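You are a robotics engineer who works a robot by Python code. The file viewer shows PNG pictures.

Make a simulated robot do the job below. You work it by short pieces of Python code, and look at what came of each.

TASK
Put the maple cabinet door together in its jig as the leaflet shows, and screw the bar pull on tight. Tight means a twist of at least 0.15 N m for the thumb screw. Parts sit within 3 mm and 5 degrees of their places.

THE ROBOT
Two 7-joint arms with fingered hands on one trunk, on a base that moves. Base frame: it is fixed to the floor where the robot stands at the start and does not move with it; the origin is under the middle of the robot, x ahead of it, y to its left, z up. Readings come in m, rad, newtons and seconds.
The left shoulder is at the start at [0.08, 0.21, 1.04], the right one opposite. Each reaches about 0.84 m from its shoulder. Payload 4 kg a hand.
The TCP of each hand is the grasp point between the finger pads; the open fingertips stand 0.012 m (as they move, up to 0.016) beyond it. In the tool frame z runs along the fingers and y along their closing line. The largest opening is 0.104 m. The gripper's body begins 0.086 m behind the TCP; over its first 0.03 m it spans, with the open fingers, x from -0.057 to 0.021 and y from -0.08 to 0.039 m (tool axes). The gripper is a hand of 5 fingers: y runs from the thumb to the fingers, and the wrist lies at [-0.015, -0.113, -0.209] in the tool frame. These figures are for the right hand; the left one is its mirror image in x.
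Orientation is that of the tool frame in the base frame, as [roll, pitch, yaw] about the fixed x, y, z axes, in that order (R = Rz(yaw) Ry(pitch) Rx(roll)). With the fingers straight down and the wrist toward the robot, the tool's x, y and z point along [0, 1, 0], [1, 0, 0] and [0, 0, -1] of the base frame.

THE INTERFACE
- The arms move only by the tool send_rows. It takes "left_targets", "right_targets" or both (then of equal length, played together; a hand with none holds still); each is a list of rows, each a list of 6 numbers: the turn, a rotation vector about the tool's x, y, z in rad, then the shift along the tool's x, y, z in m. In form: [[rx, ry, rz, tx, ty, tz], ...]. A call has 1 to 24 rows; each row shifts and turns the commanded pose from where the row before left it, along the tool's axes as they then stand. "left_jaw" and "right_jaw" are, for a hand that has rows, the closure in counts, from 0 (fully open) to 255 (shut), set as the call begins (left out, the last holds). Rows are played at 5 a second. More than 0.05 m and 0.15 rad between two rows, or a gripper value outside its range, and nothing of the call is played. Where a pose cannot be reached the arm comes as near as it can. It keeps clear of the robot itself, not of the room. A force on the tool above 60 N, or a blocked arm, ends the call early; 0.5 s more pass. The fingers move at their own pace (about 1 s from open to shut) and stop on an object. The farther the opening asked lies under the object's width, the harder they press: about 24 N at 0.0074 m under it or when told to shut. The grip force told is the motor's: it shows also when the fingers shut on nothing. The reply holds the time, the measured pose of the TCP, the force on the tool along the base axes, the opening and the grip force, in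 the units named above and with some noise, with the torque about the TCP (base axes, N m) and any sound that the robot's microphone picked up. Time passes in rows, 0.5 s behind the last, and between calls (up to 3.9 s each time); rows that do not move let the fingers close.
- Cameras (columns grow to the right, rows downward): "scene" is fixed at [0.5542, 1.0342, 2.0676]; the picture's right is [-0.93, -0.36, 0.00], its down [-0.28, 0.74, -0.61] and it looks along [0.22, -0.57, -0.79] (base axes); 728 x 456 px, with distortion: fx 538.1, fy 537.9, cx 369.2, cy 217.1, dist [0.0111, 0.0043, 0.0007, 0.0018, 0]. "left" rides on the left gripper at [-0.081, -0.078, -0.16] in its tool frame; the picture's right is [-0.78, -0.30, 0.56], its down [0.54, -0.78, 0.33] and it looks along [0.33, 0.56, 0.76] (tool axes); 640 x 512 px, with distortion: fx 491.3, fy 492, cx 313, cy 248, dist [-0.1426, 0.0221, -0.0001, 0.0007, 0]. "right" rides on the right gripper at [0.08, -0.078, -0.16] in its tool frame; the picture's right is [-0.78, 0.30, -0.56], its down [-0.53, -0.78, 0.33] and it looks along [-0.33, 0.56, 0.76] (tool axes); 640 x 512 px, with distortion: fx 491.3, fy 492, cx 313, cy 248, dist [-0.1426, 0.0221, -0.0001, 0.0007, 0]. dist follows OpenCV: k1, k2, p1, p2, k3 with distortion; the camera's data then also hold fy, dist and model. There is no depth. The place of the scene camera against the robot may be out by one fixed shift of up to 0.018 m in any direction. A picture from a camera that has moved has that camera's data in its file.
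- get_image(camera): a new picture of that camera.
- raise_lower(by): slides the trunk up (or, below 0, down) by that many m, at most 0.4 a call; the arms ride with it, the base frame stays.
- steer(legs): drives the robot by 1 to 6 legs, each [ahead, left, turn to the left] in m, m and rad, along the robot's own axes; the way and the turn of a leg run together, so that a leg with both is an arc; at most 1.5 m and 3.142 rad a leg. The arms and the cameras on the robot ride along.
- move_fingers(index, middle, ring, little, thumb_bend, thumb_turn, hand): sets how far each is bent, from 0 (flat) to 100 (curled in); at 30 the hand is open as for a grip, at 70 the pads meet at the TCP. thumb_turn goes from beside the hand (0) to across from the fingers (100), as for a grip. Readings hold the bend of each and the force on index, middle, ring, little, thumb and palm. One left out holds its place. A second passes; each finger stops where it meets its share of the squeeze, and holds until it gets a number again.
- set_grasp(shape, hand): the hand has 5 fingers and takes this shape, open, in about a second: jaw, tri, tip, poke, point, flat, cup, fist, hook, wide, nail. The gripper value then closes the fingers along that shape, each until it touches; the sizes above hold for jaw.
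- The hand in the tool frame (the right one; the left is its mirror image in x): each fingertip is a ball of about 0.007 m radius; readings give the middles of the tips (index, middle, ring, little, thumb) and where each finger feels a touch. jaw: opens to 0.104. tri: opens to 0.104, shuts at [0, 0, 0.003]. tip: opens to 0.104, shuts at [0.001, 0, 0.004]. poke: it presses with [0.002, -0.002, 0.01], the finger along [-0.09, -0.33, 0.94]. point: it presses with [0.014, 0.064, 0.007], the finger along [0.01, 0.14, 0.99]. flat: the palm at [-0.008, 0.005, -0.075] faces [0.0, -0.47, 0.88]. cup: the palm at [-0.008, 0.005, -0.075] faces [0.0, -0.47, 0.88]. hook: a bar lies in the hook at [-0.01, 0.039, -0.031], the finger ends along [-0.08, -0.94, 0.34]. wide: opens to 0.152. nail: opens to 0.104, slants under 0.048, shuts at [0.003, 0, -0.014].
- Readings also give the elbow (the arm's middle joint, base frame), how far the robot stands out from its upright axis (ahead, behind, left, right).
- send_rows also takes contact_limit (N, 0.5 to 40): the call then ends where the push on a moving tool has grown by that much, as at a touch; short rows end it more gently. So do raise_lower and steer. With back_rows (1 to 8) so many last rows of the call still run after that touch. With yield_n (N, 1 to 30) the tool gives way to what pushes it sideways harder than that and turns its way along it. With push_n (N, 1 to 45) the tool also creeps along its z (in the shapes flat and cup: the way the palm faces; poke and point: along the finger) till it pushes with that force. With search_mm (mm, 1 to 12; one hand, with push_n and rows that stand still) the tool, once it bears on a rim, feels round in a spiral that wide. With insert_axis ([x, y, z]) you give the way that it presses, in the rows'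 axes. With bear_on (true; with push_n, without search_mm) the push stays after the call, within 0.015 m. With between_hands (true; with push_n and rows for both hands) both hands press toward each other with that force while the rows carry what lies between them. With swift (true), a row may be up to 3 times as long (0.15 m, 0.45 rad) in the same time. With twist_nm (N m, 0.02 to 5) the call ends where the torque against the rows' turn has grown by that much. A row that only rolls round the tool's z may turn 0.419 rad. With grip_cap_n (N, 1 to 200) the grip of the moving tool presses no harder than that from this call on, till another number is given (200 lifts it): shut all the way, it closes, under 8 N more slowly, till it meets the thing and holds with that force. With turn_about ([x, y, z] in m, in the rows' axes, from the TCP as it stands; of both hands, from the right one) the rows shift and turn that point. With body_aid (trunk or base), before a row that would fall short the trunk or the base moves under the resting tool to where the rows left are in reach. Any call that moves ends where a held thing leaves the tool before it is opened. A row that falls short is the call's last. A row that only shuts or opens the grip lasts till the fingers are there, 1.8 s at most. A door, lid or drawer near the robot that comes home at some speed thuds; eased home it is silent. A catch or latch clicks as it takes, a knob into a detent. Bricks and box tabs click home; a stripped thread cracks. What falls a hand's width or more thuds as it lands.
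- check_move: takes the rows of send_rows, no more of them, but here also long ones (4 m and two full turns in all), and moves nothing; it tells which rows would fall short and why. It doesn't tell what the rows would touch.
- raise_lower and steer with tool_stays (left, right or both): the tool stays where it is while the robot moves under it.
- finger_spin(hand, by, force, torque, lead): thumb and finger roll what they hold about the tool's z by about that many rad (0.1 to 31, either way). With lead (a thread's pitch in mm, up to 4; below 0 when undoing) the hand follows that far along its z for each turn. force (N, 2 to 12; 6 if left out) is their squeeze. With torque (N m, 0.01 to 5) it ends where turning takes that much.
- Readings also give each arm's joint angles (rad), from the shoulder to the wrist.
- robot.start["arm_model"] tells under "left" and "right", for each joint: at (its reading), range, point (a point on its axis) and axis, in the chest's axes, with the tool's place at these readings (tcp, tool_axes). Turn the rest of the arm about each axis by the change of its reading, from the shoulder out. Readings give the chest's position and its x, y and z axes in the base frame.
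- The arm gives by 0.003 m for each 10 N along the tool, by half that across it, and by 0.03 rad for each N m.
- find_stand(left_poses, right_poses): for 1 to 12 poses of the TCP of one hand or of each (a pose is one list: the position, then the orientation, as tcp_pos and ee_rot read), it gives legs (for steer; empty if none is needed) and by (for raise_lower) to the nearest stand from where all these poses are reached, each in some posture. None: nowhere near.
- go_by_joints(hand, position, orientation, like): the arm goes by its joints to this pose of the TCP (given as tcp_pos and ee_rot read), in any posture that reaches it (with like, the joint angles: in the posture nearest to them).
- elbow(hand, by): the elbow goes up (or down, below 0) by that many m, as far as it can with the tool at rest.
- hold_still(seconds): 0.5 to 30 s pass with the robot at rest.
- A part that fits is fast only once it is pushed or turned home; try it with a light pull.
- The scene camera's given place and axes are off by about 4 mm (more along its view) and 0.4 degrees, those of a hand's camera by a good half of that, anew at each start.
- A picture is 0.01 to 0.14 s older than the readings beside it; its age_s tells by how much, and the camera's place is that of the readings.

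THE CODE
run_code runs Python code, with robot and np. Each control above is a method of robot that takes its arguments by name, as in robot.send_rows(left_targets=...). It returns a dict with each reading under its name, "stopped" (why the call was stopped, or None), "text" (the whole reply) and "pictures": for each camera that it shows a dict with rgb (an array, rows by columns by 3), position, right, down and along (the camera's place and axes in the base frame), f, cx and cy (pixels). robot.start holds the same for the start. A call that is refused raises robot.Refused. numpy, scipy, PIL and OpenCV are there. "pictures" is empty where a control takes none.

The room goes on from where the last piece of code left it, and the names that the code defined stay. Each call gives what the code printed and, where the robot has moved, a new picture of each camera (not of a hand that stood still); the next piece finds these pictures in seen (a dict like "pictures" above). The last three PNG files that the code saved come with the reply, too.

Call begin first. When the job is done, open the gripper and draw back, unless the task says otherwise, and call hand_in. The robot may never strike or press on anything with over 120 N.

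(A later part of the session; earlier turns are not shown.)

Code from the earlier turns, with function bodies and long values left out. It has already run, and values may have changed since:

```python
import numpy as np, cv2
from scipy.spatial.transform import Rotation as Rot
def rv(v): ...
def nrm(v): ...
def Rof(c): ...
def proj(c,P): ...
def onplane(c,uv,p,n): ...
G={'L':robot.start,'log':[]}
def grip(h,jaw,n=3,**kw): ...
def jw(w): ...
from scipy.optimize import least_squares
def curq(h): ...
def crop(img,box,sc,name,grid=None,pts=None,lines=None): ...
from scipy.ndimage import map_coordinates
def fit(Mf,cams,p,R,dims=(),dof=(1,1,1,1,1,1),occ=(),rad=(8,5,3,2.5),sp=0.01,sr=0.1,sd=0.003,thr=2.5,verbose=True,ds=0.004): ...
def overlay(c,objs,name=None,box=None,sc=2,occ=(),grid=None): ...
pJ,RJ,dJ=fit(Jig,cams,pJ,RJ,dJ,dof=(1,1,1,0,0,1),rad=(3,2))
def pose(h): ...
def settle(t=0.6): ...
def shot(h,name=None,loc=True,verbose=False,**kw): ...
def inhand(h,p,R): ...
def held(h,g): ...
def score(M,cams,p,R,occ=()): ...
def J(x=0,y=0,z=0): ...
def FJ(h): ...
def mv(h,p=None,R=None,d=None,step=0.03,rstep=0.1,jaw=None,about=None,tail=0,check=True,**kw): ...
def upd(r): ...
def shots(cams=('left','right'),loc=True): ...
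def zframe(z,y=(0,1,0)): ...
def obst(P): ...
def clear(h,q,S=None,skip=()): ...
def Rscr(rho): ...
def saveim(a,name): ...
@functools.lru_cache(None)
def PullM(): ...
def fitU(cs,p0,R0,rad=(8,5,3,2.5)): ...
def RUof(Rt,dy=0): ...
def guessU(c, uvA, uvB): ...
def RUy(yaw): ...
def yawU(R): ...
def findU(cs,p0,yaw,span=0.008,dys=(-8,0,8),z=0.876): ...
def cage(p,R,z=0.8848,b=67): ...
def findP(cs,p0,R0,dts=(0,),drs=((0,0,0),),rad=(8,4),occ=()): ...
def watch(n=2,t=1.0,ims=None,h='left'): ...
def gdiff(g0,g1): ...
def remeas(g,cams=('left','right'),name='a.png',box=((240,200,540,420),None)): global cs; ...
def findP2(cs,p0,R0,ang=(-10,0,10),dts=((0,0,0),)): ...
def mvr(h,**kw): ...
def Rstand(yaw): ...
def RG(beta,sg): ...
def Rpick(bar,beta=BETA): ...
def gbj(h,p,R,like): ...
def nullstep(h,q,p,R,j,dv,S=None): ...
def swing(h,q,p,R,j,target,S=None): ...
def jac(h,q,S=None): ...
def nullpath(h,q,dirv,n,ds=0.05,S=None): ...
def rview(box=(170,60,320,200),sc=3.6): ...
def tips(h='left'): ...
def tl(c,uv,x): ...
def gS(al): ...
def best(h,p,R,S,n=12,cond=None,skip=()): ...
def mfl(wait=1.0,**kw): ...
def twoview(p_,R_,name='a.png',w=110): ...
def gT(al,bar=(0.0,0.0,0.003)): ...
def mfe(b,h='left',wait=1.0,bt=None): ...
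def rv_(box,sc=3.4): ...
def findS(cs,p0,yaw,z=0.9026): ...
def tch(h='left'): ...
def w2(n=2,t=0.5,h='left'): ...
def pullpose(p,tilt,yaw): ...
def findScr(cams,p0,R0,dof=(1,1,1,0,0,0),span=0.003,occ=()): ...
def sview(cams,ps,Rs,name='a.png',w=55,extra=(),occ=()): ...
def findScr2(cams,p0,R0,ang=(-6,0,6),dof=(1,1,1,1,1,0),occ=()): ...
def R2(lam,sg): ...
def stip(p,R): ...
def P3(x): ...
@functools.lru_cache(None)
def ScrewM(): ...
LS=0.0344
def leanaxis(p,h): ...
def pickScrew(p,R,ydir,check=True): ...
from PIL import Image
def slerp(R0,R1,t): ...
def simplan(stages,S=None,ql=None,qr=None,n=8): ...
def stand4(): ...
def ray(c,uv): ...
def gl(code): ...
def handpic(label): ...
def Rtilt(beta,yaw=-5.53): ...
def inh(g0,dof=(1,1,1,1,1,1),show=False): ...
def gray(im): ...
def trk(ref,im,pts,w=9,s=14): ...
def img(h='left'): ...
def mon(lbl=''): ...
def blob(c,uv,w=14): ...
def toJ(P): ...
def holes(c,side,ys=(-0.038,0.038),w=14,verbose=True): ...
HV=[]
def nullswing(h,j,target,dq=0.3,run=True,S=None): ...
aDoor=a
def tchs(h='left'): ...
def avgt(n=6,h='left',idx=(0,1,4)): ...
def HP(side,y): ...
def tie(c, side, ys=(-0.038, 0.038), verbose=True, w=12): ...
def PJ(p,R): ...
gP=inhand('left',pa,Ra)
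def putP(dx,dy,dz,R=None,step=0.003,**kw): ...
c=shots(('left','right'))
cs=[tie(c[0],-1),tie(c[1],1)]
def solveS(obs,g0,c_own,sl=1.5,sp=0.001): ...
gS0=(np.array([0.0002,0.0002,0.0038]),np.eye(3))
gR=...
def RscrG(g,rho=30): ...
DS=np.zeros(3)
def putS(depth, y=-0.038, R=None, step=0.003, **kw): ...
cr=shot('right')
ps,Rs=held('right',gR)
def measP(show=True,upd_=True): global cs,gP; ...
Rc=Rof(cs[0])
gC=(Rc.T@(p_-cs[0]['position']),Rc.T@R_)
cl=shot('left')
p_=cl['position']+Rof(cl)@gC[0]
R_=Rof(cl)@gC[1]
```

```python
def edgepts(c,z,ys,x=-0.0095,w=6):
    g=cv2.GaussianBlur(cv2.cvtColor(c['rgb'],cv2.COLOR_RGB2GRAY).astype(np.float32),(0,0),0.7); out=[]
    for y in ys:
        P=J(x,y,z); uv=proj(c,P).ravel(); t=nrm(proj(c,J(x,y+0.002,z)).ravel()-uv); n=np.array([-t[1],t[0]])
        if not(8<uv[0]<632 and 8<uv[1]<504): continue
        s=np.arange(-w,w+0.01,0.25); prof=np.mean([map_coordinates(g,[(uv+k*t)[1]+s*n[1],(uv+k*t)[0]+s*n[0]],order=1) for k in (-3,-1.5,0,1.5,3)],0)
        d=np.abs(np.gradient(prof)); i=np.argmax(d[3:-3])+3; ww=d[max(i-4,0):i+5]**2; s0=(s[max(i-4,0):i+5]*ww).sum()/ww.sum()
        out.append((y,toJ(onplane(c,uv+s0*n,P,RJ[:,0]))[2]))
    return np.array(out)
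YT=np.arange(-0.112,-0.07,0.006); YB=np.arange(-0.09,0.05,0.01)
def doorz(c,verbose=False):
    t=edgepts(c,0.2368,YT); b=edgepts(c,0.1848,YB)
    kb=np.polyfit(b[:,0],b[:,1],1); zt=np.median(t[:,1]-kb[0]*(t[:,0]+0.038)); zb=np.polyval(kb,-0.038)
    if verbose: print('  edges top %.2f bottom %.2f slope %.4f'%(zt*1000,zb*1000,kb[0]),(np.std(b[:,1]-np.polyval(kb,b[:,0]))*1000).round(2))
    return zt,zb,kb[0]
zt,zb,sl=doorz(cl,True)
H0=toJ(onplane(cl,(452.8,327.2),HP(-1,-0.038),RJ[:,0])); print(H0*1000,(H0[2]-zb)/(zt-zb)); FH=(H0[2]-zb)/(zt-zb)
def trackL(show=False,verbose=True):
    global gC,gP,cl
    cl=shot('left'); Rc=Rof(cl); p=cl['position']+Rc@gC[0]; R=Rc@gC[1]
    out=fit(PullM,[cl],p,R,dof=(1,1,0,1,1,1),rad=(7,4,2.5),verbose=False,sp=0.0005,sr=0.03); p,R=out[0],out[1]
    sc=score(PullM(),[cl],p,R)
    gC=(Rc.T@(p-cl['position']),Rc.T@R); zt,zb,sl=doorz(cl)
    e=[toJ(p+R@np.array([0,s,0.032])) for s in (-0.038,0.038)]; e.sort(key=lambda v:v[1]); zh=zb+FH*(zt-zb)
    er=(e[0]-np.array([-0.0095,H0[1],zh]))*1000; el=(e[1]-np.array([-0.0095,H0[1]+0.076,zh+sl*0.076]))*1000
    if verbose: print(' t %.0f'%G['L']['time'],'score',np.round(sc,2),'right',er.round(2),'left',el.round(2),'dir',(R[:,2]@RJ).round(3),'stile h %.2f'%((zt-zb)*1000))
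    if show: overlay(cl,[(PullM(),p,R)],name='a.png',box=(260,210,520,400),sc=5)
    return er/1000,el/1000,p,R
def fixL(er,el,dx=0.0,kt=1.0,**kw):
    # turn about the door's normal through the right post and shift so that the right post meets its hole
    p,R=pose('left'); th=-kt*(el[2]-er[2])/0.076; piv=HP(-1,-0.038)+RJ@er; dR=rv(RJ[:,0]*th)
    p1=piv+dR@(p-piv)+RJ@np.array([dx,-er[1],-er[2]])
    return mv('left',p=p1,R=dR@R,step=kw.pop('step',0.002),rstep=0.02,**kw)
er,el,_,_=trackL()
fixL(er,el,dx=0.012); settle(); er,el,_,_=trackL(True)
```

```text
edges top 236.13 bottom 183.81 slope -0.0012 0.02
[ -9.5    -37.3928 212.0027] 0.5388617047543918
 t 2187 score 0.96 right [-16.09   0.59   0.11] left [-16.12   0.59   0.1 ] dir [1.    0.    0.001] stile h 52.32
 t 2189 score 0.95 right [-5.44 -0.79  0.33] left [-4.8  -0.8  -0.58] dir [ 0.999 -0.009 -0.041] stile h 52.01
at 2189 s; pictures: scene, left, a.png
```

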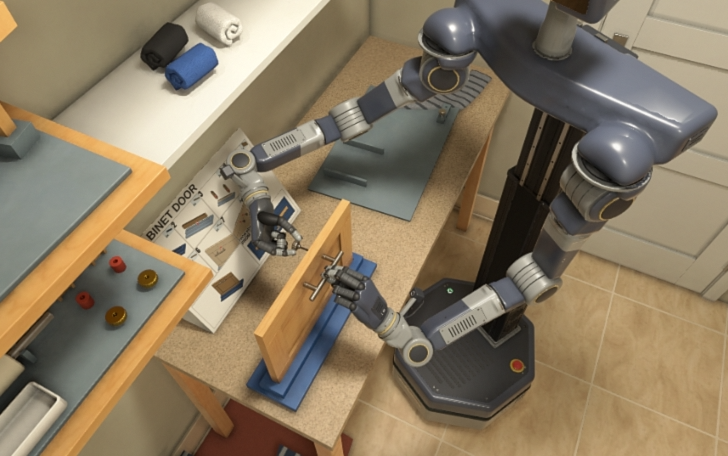

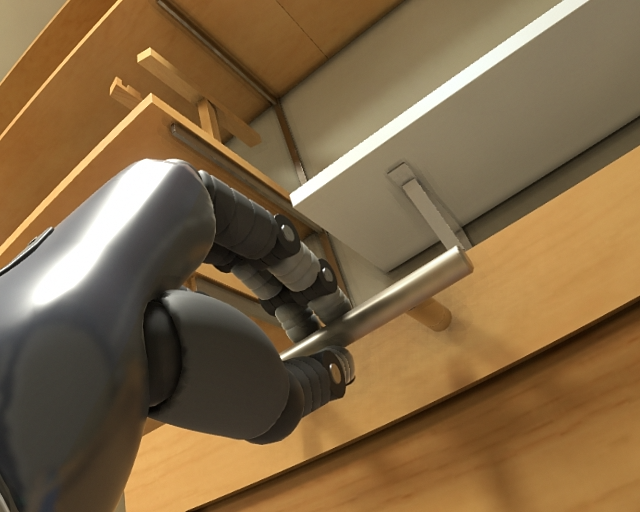

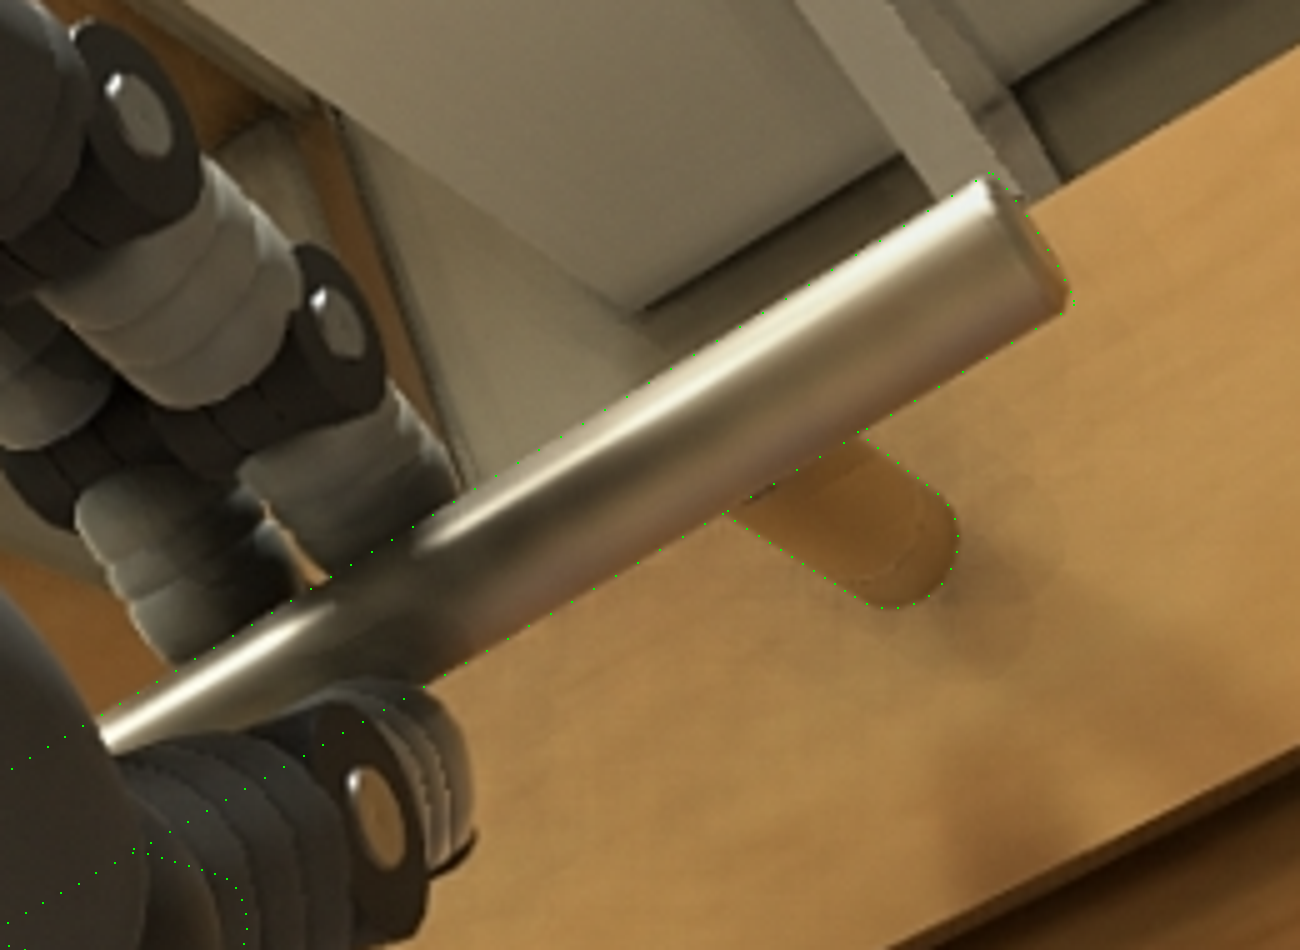

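```python
def rectD(c,y0,y1,z0,z1,res=0.00025,x=-0.0095):
    ys=np.arange(y0,y1,res); zs=np.arange(z0,z1,res); Y,Z=np.meshgrid(ys,zs)
    P=pJ+np.stack([np.full(Y.size,x),Y.ravel(),Z.ravel()],1)@RJ.T; uv=proj(c,P).reshape(Y.shape+(2,)).astype(np.float32)
    g=np.log(c['rgb'].astype(np.float32).mean(2)+5); im=cv2.remap(g,uv[...,0],uv[...,1],cv2.INTER_CUBIC,borderMode=cv2.BORDER_REPLICATE)
    return cv2.GaussianBlur(im,(0,0),1.5)-cv2.GaussianBlur(im,(0,0),8)
def texshift(c0,c1,box,m=0.003,res=0.00025):
    y0,y1,z0,z1=box; T=rectD(c0,y0,y1,z0,z1); W=rectD(c1,y0-m,y1+m,z0-m,z1+m)
    r=cv2.matchTemplate(W,T,cv2.TM_CCOEFF_NORMED); j,i=np.unravel_index(r.argmax(),r.shape); dx=dy=0
    if 0<i<r.shape[1]-1 and 0<j<r.shape[0]-1:
        dx=0.5*(r[j,i-1]-r[j,i+1])/(r[j,i-1]-2*r[j,i]+r[j,i+1]); dy=0.5*(r[j-1,i]-r[j+1,i])/(r[j-1,i]-2*r[j,i]+r[j+1,i])
    return (i+dx)*res-m,(j+dy)*res-m,r.max(),r[j,[max(i-4,0),min(i+4,r.shape[1]-1)]]
clRef=aDoor; hR=toJ(onplane(clRef,HV[-1][1][-0.038],HP(-1,-0.038),RJ[:,0])); print(hR*1000)
for box in [(-0.10,-0.055,0.188,0.232),(-0.03,0.01,0.188,0.20),(-0.07,0.0,0.15,0.178)]:
    s=texshift(clRef,cl,box); print(box,np.round(np.array(s[:2])*1000,2),s[2:])
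A=rectD(clRef,-0.11,0.03,0.15,0.24); B=rectD(cl,-0.11,0.03,0.15,0.24)
Image.fromarray(np.clip(128+np.vstack([A[::-1,::-1],B[::-1,::-1]])*3000,0,255).astype(np.uint8)).resize((1120,1440)).save('a.png')
```

```text
[ -9.5    -37.1781 212.4047]
(-0.1, -0.055, 0.188, 0.232) [ 0.9  -1.52] (np.float32(0.32728305), array([0.3141, 0.3048], dtype=float32))
(-0.03, 0.01, 0.188, 0.2) [ 1.36 -1.38] (np.float32(0.20088112), array([0.1502, 0.16  ], dtype=float32))
(-0.07, 0.0, 0.15, 0.178) [-2.  3.] (np.float32(0.71964115), array([0.7193, 0.7194], dtype=float32))
at 2189 s; pictures: a.png
```

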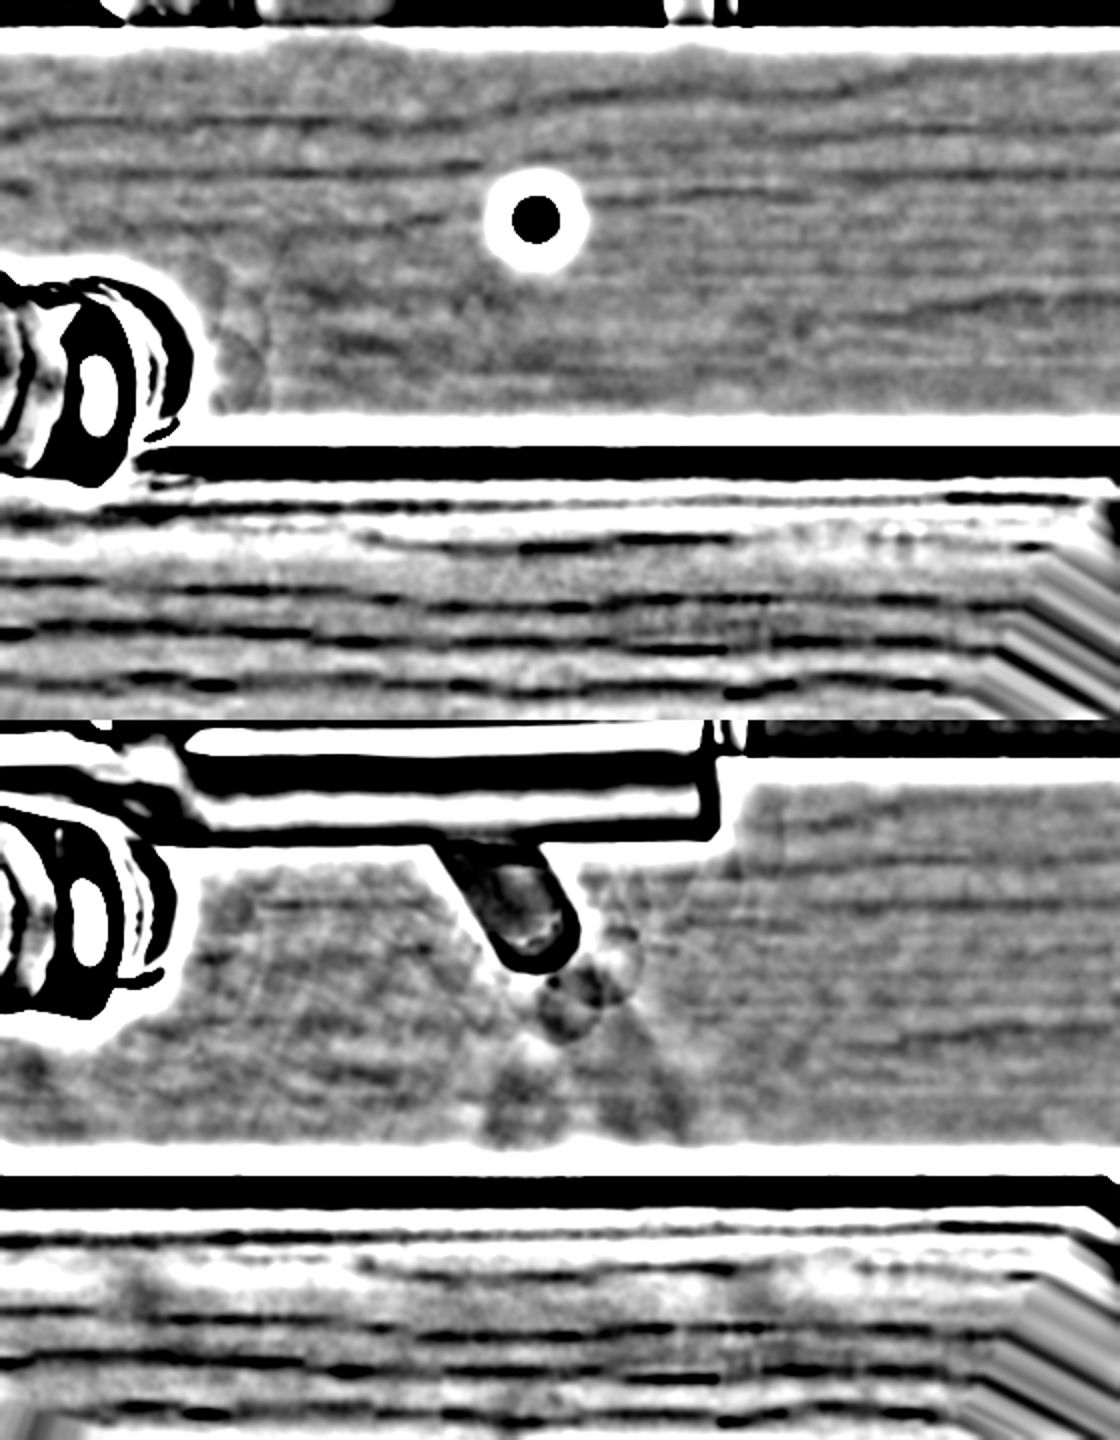

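```python
def texshift(c0,c1,box,x=-0.0095,m=0.004,res=0.00025):
    y0,y1,z0,z1=box; T=rectD(c0,y0,y1,z0,z1,x=x); W=rectD(c1,y0-m,y1+m,z0-m,z1+m,x=x)
    r=cv2.matchTemplate(W,T,cv2.TM_CCOEFF_NORMED); j,i=np.unravel_index(r.argmax(),r.shape)
    J0=slice(max(j-1,0),j+2); I0=slice(max(i-5,0),i+6); jj,ii=np.mgrid[0:r.shape[0],0:r.shape[1]]; X=(ii[J0,I0]-i).ravel(); Y=(jj[J0,I0]-j).ravel()
    k=np.linalg.lstsq(np.c_[X*X,X*Y,Y*Y,X,Y,np.ones_like(X)],r[J0,I0].ravel(),rcond=None)[0]
    d=np.linalg.solve([[2*k[0],k[1]],[k[1],2*k[2]]],-k[3:5])
    return (i+d[0])*res-m,(j+d[1])*res-m,r.max()
for box,x in [((-0.105,-0.072,0.194,0.228),-0.0095),((-0.08,0.02,0.148,0.168),-0.003),((-0.07,-0.02,0.148,0.168),-0.003),((-0.03,0.02,0.148,0.168),-0.003),((-0.05,0.02,0.135,0.15),-0.003)]:
    s=texshift(clRef,cl,box,x); print(box,np.round(np.array(s[:2])*1000,2),s[2])
print(doorz(clRef,True) if 0 else '', doorz(cl,True))
```

```text
(-0.105, -0.072, 0.194, 0.228) [ 1.14 -1.27] 0.9107601
(-0.08, 0.02, 0.148, 0.168) [ 0.99 -1.11] 0.92343426
(-0.07, -0.02, 0.148, 0.168) [ 1.06 -1.1 ] 0.9117869
(-0.03, 0.02, 0.148, 0.168) [ 0.93 -1.14] 0.9404568
(-0.05, 0.02, 0.135, 0.15) [-1.67  3.38] 0.27860022
  edges top 235.12 bottom 183.11 slope -0.0005 0.01
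 (np.float64(0.23512496708781455), np.float64(0.18311115576514392), np.float64(-0.0004718412815491076))
at 2189 s; pictures: none, as the robot has not moved
```

```python
def trackL(show=False,gap=0.0,verbose=True):
    global gC,cl
    cl=shot('left'); Rc=Rof(cl); p=cl['position']+Rc@gC[0]; R=Rc@gC[1]
    out=fit(PullM,[cl],p,R,dof=(1,1,0,1,1,1),rad=(7,4,2.5),verbose=False,sp=0.0005,sr=0.03); p,R=out[0],out[1]
    sc=score(PullM(),[cl],p,R); gC=(Rc.T@(p-cl['position']),Rc.T@R)
    s1=texshift(clRef,cl,(-0.105,-0.072,0.194,0.228)); s2=texshift(clRef,cl,(-0.07,0.02,0.148,0.168),-0.003); zt,zb,sl=doorz(cl)
    hy=hR[1]+(s1[0]+s2[0])/2; hz=zb+FH*(zt-zb)
    e=[p+R@np.array([0,s,0.032]) for s in (-0.038,0.038)]; e.sort(key=lambda v:toJ(v)[1]); eJ=[toJ(v) for v in e]
    q=toJ(onplane(cl,proj(cl,e[0]).ravel(),J(-0.0095-gap,0,0),RJ[:,0]))
    er=np.array([eJ[0][0]+0.0095,q[1]-hy,q[2]-hz]); el=er+(eJ[1]-eJ[0])-np.array([0,0.076,sl*0.076])
    if verbose: print(' t %.0f'%G['L']['time'],'sc %.2f %.2f %.2f'%(sc,s1[2],s2[2]),'right',(er*1000).round(2),'left',(el*1000).round(2),'dir',(R[:,2]@RJ).round(3),'dy12 %.2f'%((s1[0]-s2[0])*1000))
    if show: overlay(cl,[(PullM(),p,R)],name='a.png',box=(260,210,520,400),sc=5)
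    return er,el,p,R
def doorR():
    c={'rgb':img('right')}; return blob(c,(241.4,217.9),10)[0].round(2)
print(doorR())
er,el,_,_=trackL(gap=0.0035); fixL(er,el,dx=0.001,kt=0.7); settle(); print(doorR())
for g_ in (0.0025,0.0015,0.0005):
    er,el,_,_=trackL(gap=g_); fixL(er*0.7,el*0.7,dx=0.001,kt=0.7,step=0.001); upd(robot.hold_still(seconds=0.6)); print('door px',doorR(),'F',FJ('left'))
er,el,_,_=trackL(True)
```

```text
[241.33 217.97]
 t 2189 sc 0.95 0.91 0.92 right [-5.42 -1.6   1.11] left [-4.81 -1.61  0.2 ] dir [ 0.999 -0.009 -0.042] dy12 0.14
[241.32 218.01]
 t 2190 sc 0.95 0.91 0.91 right [-4.43  0.79 -0.16] left [-3.9   0.79 -1.32] dir [ 0.999 -0.007 -0.045] dy12 -0.40
door px [241.32 218.01] F (array([-0.3, -0.1, -1.6]), array([0.01, 0.02, 0.01]))
 t 2192 sc 0.93 0.90 0.92 right [-3.53 -0.04 -0.04] left [-3.13 -0.04 -0.78] dir [ 0.999 -0.006 -0.04 ] dy12 -0.35
door px [241.49 217.83] F (array([-0.3, -0.3, -1. ]), array([-0.04, -0.  ,  0.03]))
 t 2193 sc 0.94 0.91 0.92 right [-2.26  0.57 -0.73] left [-2.53  0.57 -0.92] dir [ 0.999  0.003 -0.044] dy12 -0.41
door px [241.88 217.44] F (array([ 0.2,  0.1, -1.3]), array([ 0.  , -0.01,  0.02]))
 t 2194 sc 0.92 0.91 0.89 right [-1.1   0.98  0.43] left [-1.73  0.98 -0.08] dir [ 0.999  0.008 -0.048] dy12 -0.31
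at 2194 s; pictures: scene, left, a.png
```

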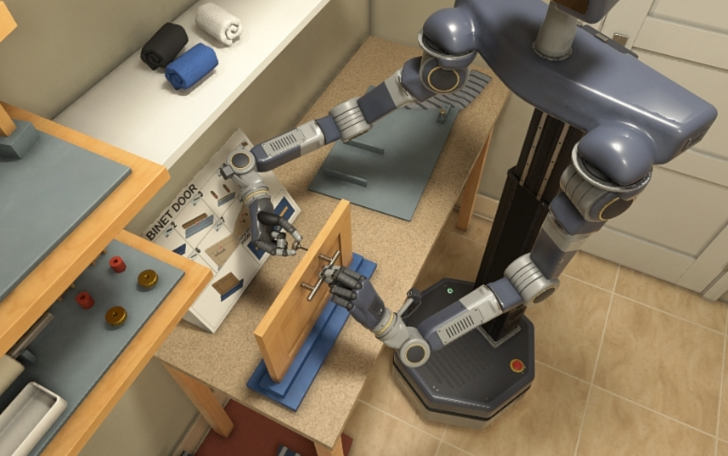

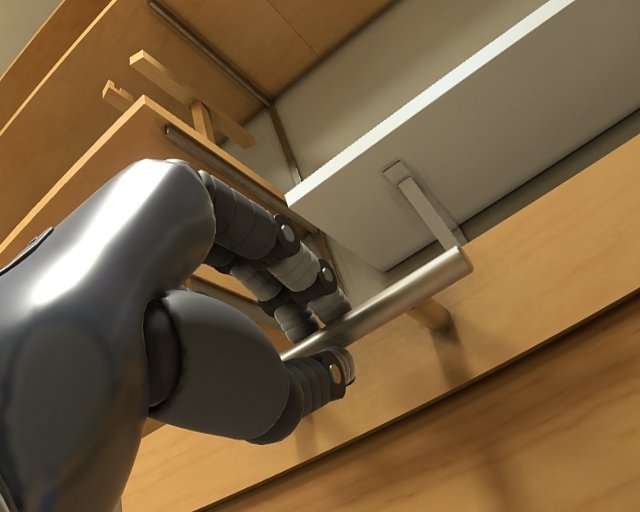

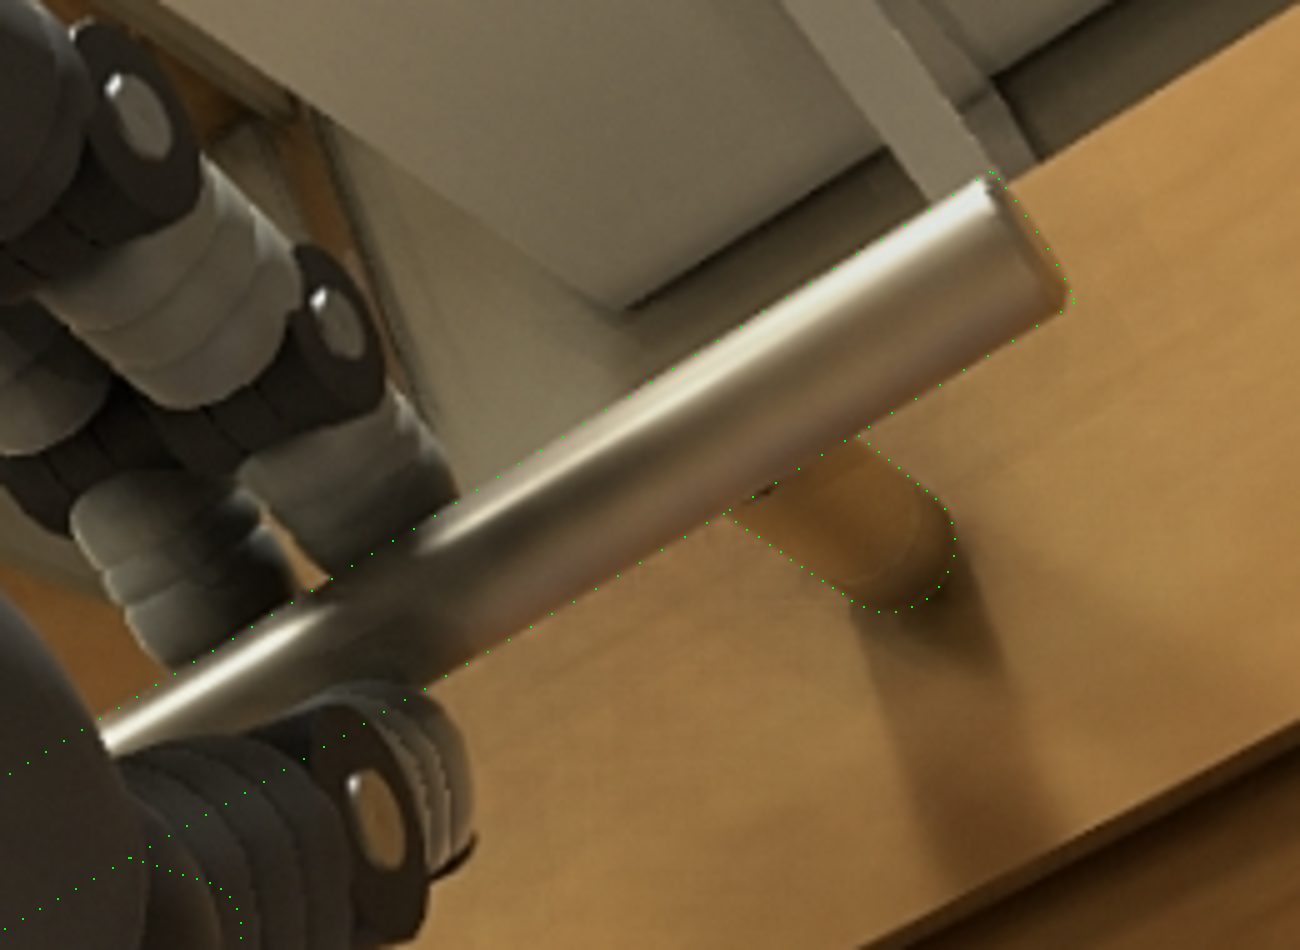

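```python
DS=np.array([0.0007,0.0004,0.0001])
putS(-0.002,step=0.0015); settle()
cr=shot('right'); print(holes(cr,1,ys=(0.038,),w=9)); ps,Rs=held('right',gR)
hl=holes(cr,1,ys=(0.038,),w=9,verbose=False)[0.038]; Q=onplane(cr,hl,J(0.0102,0,0),RJ[:,0]); hp=Q-RJ[:,1]*0.076; print('hole px expected',proj(cr,hp),'tip px',proj(cr,cr['tcp'][0]+cr['tcp'][1]@(gR[0]+gR[1][:,2]*LS)))
crop(cr['rgb'],(235,335,295,385),16,'b.png',grid=5)
```

```text
right 0.038 px [243.6 216.6] J [  9.5  38.8 211. ] dia 5.4 loc 0
{0.038: array([243.597 , 216.5845])}
hole px expected [[262.0336 364.6263]] tip px [[263.8113 363.5596]]
at 2196 s; pictures: scene, b.png
```

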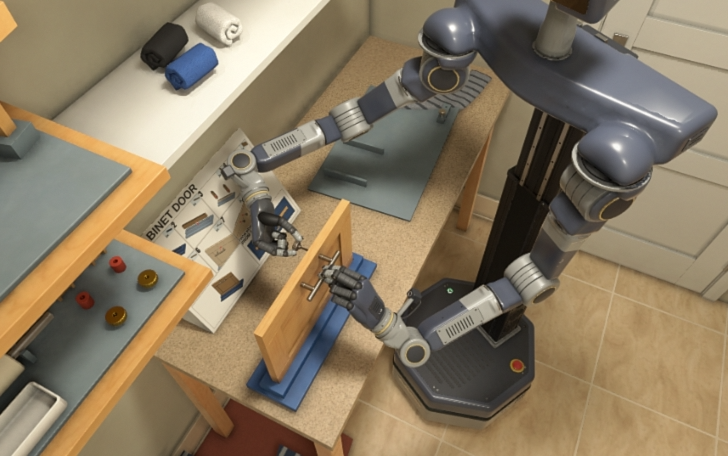

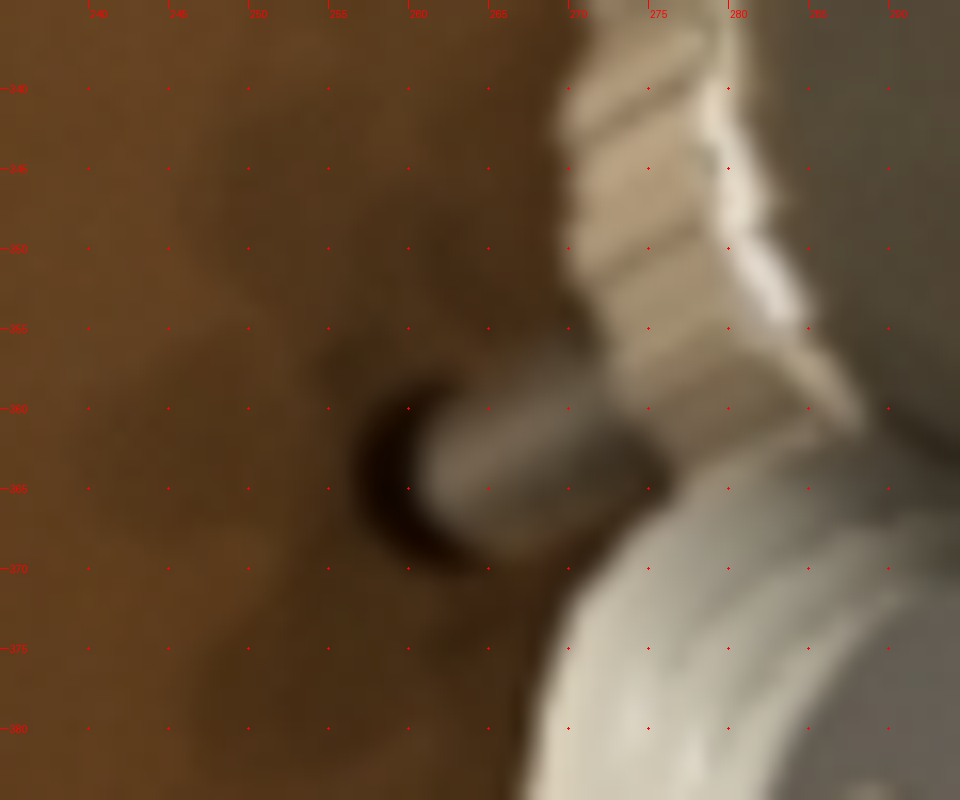

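```python
DS+=np.array([0,0,0.0002])
def FM(h): return (np.array(G['L'][h+'_mean force'])@RJ).round(2)
def both(t=0.6):
    upd(robot.hold_still(seconds=t)); print('   FR',FM('right'),'FL',FM('left'),'ffR',[G['L']['right_finger forces'][i] for i in (0,4)],'ffL',[G['L']['left_finger forces'][i] for i in (0,1,4)])
both()
for d_ in (0.0005,0.003,0.006,0.010,0.015):
    r=putS(d_,step=0.001,contact_limit=1.8); print(d_,G['L']['stopped']); both()
    if FM('right')[0]>1.0: break
er,el,_,_=trackL()
cr=shot('right'); crop(cr['rgb'],(235,310,345,390),9,'b.png',grid=10)
```

```text
FR [-0.13  0.13 -0.16] FL [-0.26 -0.42 -1.18] ffR [4.7, 4.6] ffL [5.5, 5.1, 11.9]
0.0005 None
   FR [-0.33 -0.01 -0.2 ] FL [-0.31 -0.27 -1.33] ffR [4.9, 4.7] ffL [5.5, 5.3, 11.8]
0.003 None
   FR [-0.12  0.19 -0.25] FL [-0.18 -0.14 -1.29] ffR [4.8, 4.7] ffL [5.4, 5.1, 11.8]
0.006 None
   FR [ 0.24 -0.09 -0.11] FL [-0.33 -0.39 -1.21] ffR [4.8, 4.8] ffL [5.5, 5.2, 11.8]
0.01 None
   FR [ 0.08  0.01 -0.13] FL [-0.38 -0.07 -1.39] ffR [4.7, 4.7] ffL [5.5, 5.2, 11.9]
0.015 None
   FR [-0.36  0.29 -0.15] FL [-0.08 -0.23 -0.96] ffR [4.8, 4.6] ffL [5.4, 5.2, 11.7]
 t 2205 sc 0.94 0.91 0.91 right [-0.89  1.16  0.11] left [-1.49  1.16  0.29] dir [ 0.999  0.008 -0.039] dy12 -0.16
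at 2205 s; pictures: scene, right, b.png
```

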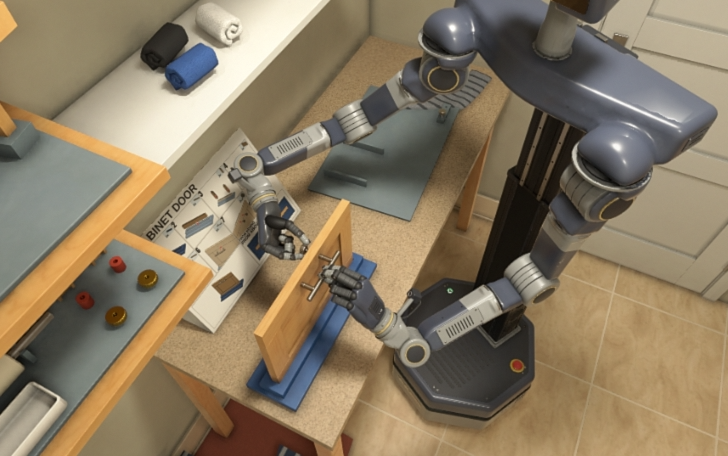

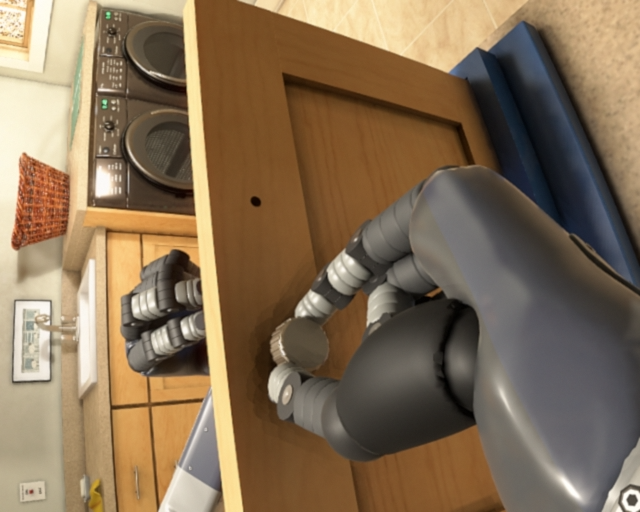

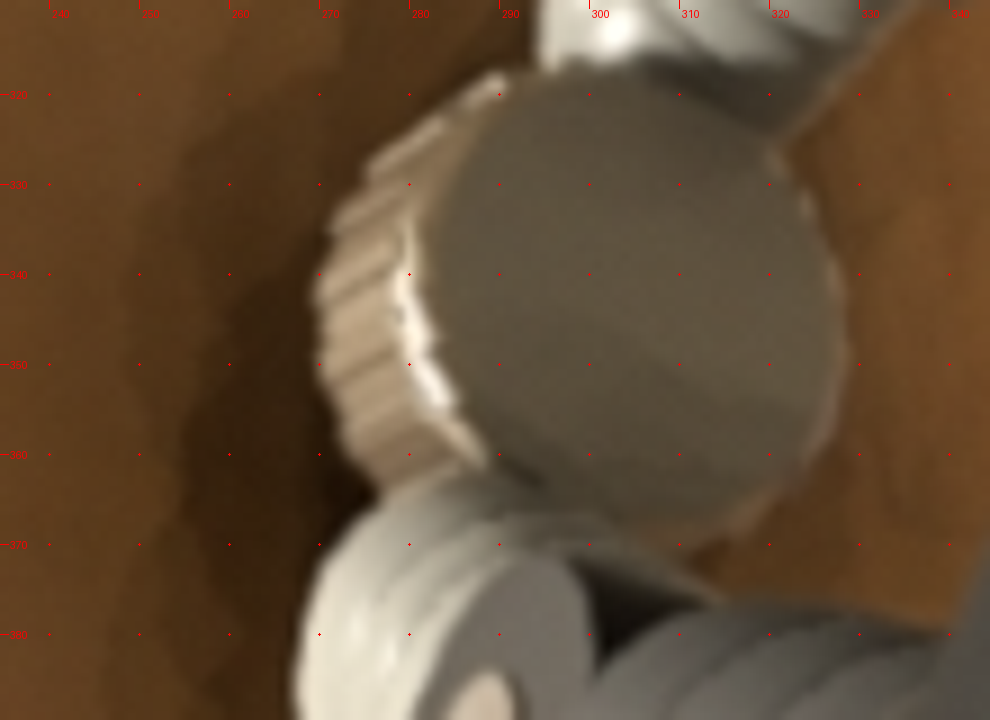

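```python
def pitchL(R_,k=1.0):
    d=R_[:,2]@RJ; p,R=pose('left'); piv=HP(-1,0); dR=rv(RJ[:,1]*d[2]*k); return mv('left',p=piv+dR@(p-piv),R=dR@R,step=0.001,rstep=0.02)
er,el,p_,R_=trackL(); pitchL(R_); settle(); er,el,p_,R_=trackL()
for i in range(3):
    if np.hypot(er[1],er[2])<0.0005: break
    fixL(er*0.8,el*0.8,kt=0.7,step=0.001); settle(); er,el,p_,R_=trackL()
dep=0.015
if np.hypot(er[1],er[2])<0.0008:
    for d_ in (0.0175,0.0185,0.0195,0.0205,0.0215):
        r=putS(d_,step=0.001,contact_limit=1.8); dep=d_; print(d_,G['L']['stopped']); both(); er,el,p_,R_=trackL()
        if FM('right')[0]>0.9: break
overlay(cl,[(PullM(),p_,R_)],name='a.png',box=(360,230,500,370),sc=6)
```

```text
t 2205 sc 0.94 0.91 0.91 right [-0.88  1.18  0.17] left [-1.49  1.18  0.31] dir [ 0.999  0.008 -0.037] dy12 -0.19
 t 2206 sc 0.95 0.92 0.90 right [-0.43  0.43 -0.71] left [-0.88  0.43 -0.33] dir [ 1.     0.006 -0.005] dy12 -0.06
 t 2207 sc 0.93 0.91 0.90 right [-0.6   0.37  0.38] left [-1.11  0.36  0.78] dir [ 1.     0.007 -0.004] dy12 0.14
 t 2208 sc 0.94 0.92 0.90 right [-0.28  0.46 -0.22] left [-0.78  0.46 -0.49] dir [ 1.     0.007 -0.005] dy12 -0.16
 t 2209 sc 0.94 0.92 0.90 right [-0.05  0.6  -0.17] left [-0.61  0.6  -0.22] dir [1.    0.007 0.006] dy12 -0.14
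0.0175 None
   FR [ 0.05 -0.2  -0.32] FL [ 0.12 -0.04 -0.82] ffR [4.9, 4.7] ffL [5.4, 4.7, 11.1]
 t 2211 sc 0.93 0.92 0.89 right [ 0.02  0.75 -0.35] left [-0.69  0.75 -0.03] dir [1.    0.009 0.012] dy12 -0.17
0.0185 None
   FR [-0.16 -0.15 -0.31] FL [-0.26  0.09 -0.58] ffR [4.9, 4.7] ffL [5.4, 4.6, 11.1]
 t 2212 sc 0.93 0.91 0.89 right [ 0.08  0.77 -0.33] left [-0.75  0.76 -0.09] dir [1.    0.011 0.013] dy12 -0.20
0.0195 None
   FR [-0.24  0.28 -0.56] FL [ 0.08  0.31 -1.28] ffR [4.9, 4.7] ffL [5.5, 4.6, 11.1]
 t 2213 sc 0.94 0.91 0.89 right [ 0.07  0.74 -0.32] left [-0.74  0.74 -0.07] dir [1.    0.011 0.014] dy12 -0.17
0.0205 None
   FR [ 0.1  -0.02 -0.22] FL [-0.42 -0.35 -1.33] ffR [4.9, 4.6] ffL [5.4, 4.5, 11.0]
 t 2215 sc 0.94 0.91 0.89 right [-0.07  0.58 -0.91] left [-0.6   0.55  1.09] dir [1.    0.006 0.019] dy12 -0.21
0.0215 None
   FR [-0.21  0.57 -0.57] FL [-0.08  0.21 -1.24] ffR [5.0, 4.6] ffL [5.7, 4.4, 11.3]
 t 2216 sc 0.94 0.92 0.89 right [-0.19  0.41 -0.62] left [-0.48  0.39  0.97] dir [1.    0.003 0.017] dy12 -0.19
at 2216 s; pictures: scene, right, a.png
```

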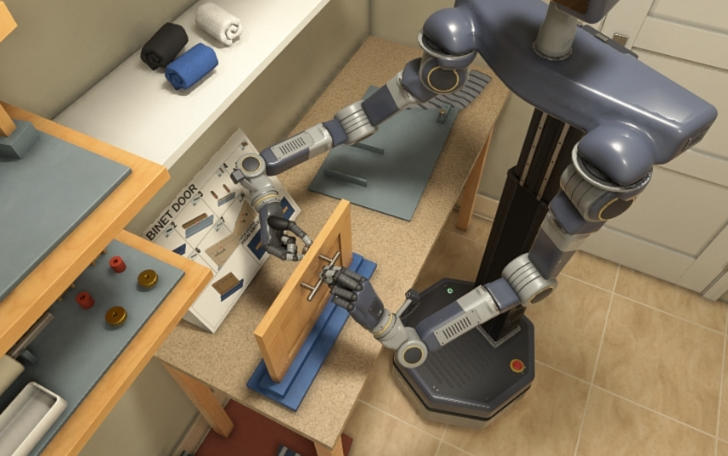

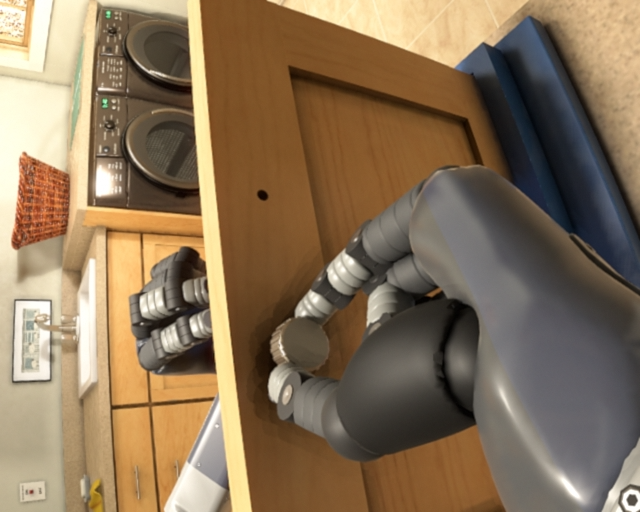

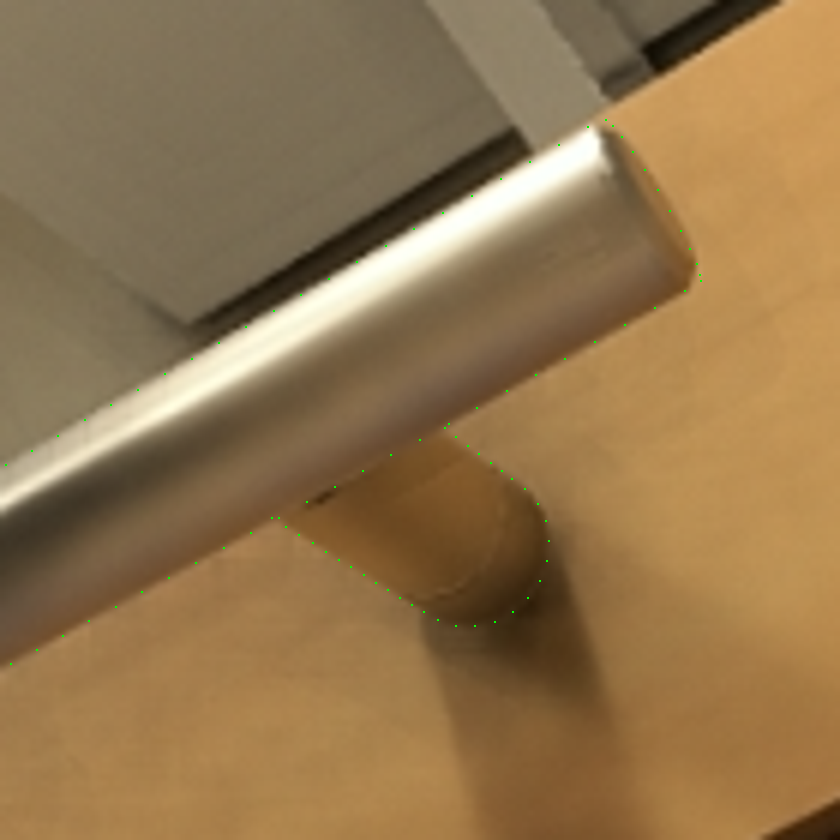

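```python
def doorx(c=None):
    c=shot('right') if c is None else c
    uv=proj(c,HP(1,0.038)).ravel(); b_=blob(c,uv,10)[0]; o,d=ray(c,b_); oJ=toJ(o); dJ=d@RJ
    ty=(0.0387-oJ[1])/dJ[1]; tz=(0.2109-oJ[2])/dJ[2]; hc=toJ(c['tcp'][0])
    x=oJ[0]+dJ[0]*(ty+tz)/2
    print('   door back x %.1f (%.1f %.1f)'%(x*1000,(oJ[0]+dJ[0]*ty)*1000,(oJ[0]+dJ[0]*tz)*1000),'tcp',(hc*1000).round(1),'tcp-door %.1f'%((hc[0]-x)*1000),b_.round(1)); return c
doorx()
for d_ in (0.0222,0.0229,0.0236,0.0243):
    r=putS(d_,step=0.001,contact_limit=1.8); dep=d_; print(d_,G['L']['stopped']); both(1.0); er,el,p_,R_=trackL(); cr=doorx(); print('   ',tch('right'))
    if FM('right')[0]>0.7: break
crop(cr['rgb'],(235,310,345,390),9,'b.png',grid=10)
```

```text
door back x 9.7 (11.1 8.4) tcp [ 27.7 -36.6 211.8] tcp-door 17.9 [262.2 194.8]
0.0222 None
   FR [-1.16  0.61 -0.21] FL [ 0.5  -0.24 -1.25] ffR [5.2, 4.5] ffL [5.5, 4.2, 10.9]
 t 2217 sc 0.95 0.91 0.86 right [ 0.16 -0.13 -0.29] left [-0.83 -0.14  0.52] dir [1.    0.013 0.016] dy12 -0.15
   door back x 9.7 (10.8 8.5) tcp [ 27.1 -36.7 211.8] tcp-door 17.4 [262.8 194.4]
     [[0.1, 11.2, 3.5], -, -, -, [0.1, -9.5, 3.4]]
0.0229 None
   FR [ 0.78 -0.02 -0.55] FL [-0.52 -0.15 -1.16] ffR [5.0, 4.8] ffL [5.8, 4.2, 11.0]
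 t 2219 sc 0.93 0.91 0.90 right [-0.68 -0.5  -0.84] left [ 0.02 -0.52  0.24] dir [ 1.    -0.009 -0.007] dy12 0.02
   door back x 9.9 (11.1 8.7) tcp [ 26.3 -37.  211.8] tcp-door 16.4 [263.6 192.7]
     [[0.1, 11.3, 4.8], -, -, -, [-0.1, -10.6, 3.3]]
at 2219 s; pictures: scene, b.png
```

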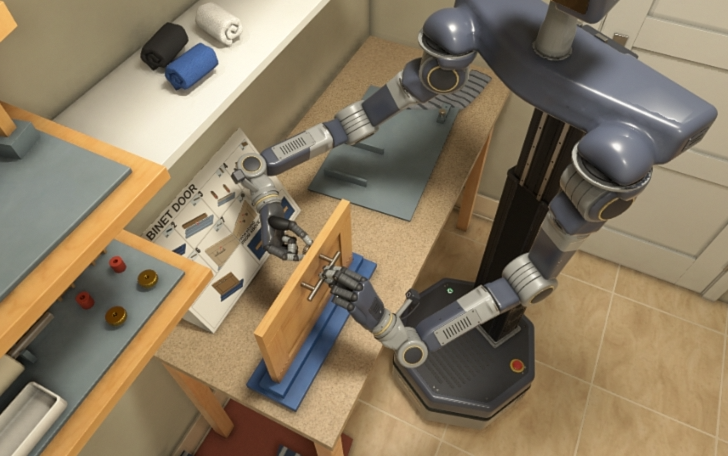

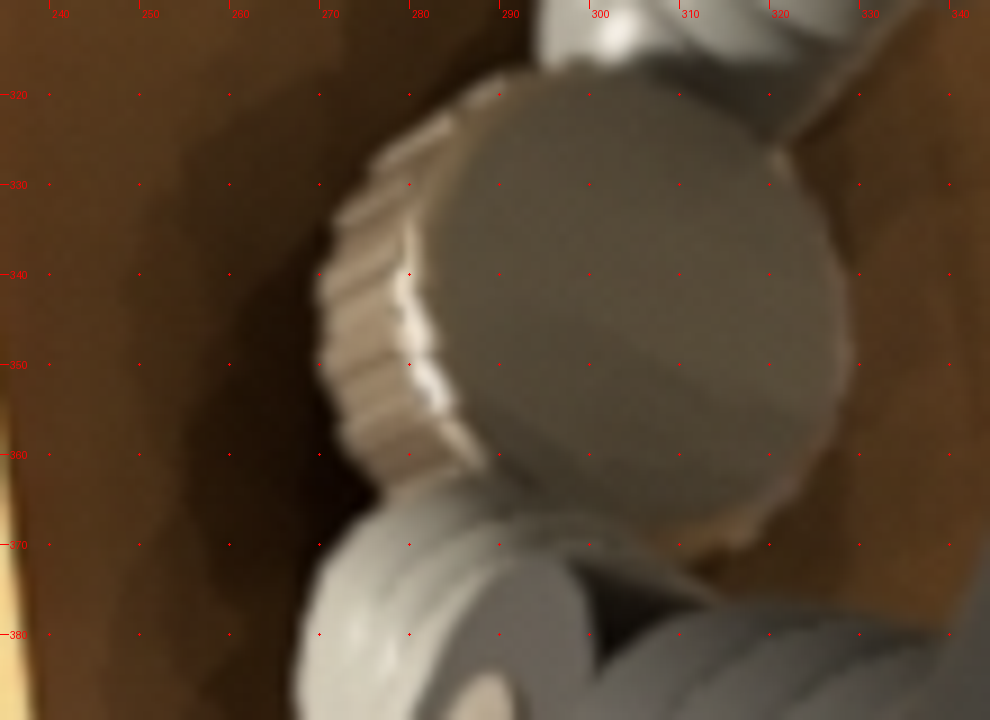

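```python
putS(0.0226,step=0.001); both()
ph,Rh=held('right',gR); print('head J',(toJ(ph)*1000).round(1))
grip('right',jw(0.028),3); both()
Rq=Rscr(30); mv('right',p=ph-Rq@np.array([0.0003,0.0,0.0050]),R=Rq,step=0.001,rstep=0.02); settle(); both()
cr=doorx(); er,el,p_,R_=trackL()
Rsc=zframe(-RJ[:,0],Rq[:,1])
p2,R2_=findScr([cr],ph,Rsc,dof=(1,1,0,0,0,0),span=0.001)[:2]; print(inhand('right',p2,R2_)[0],(toJ(p2)*1000).round(1)); print(tips('right')[[0,4]])
overlay(cr,[(ScrewM(),p2,R2_)],name='a.png',box=(235,290,355,410),sc=8)
```

```text
FR [ 0.86  0.06 -0.86] FL [-1.29 -0.04 -0.95] ffR [5.1, 4.9] ffL [5.8, 4.2, 11.0]
head J [ 22.  -37.1 211.5]
   FR [-0.19  0.    0.06] FL [-0.15 -0.   -1.41] ffR [0.0, 0.0] ffL [5.6, 4.2, 11.1]
   FR [-0.35 -0.29  0.16] FL [-0.07  0.19 -0.99] ffR [0.0, 0.1] ffL [5.6, 4.1, 11.1]
   door back x 10.2 (11.0 9.4) tcp [ 27.5 -36.7 211.6] tcp-door 17.3 [264.7 189.1]
 t 2225 sc 0.93 0.91 0.90 right [-0.18 -0.18 -0.88] left [-0.47 -0.19  0.09] dir [1.    0.004 0.001] dy12 -0.01
screw score 0.61 [0.903  0.4776 1.1154] [-0.995  0.096  0.   ]
[-0.001   0.0014  0.0055] [ 22.  -35.9 210. ]
[[ -0.8  21.1   4.9]
 [ -0.9 -21.4   2.8]]
at 2225 s; pictures: scene, right, a.png
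```

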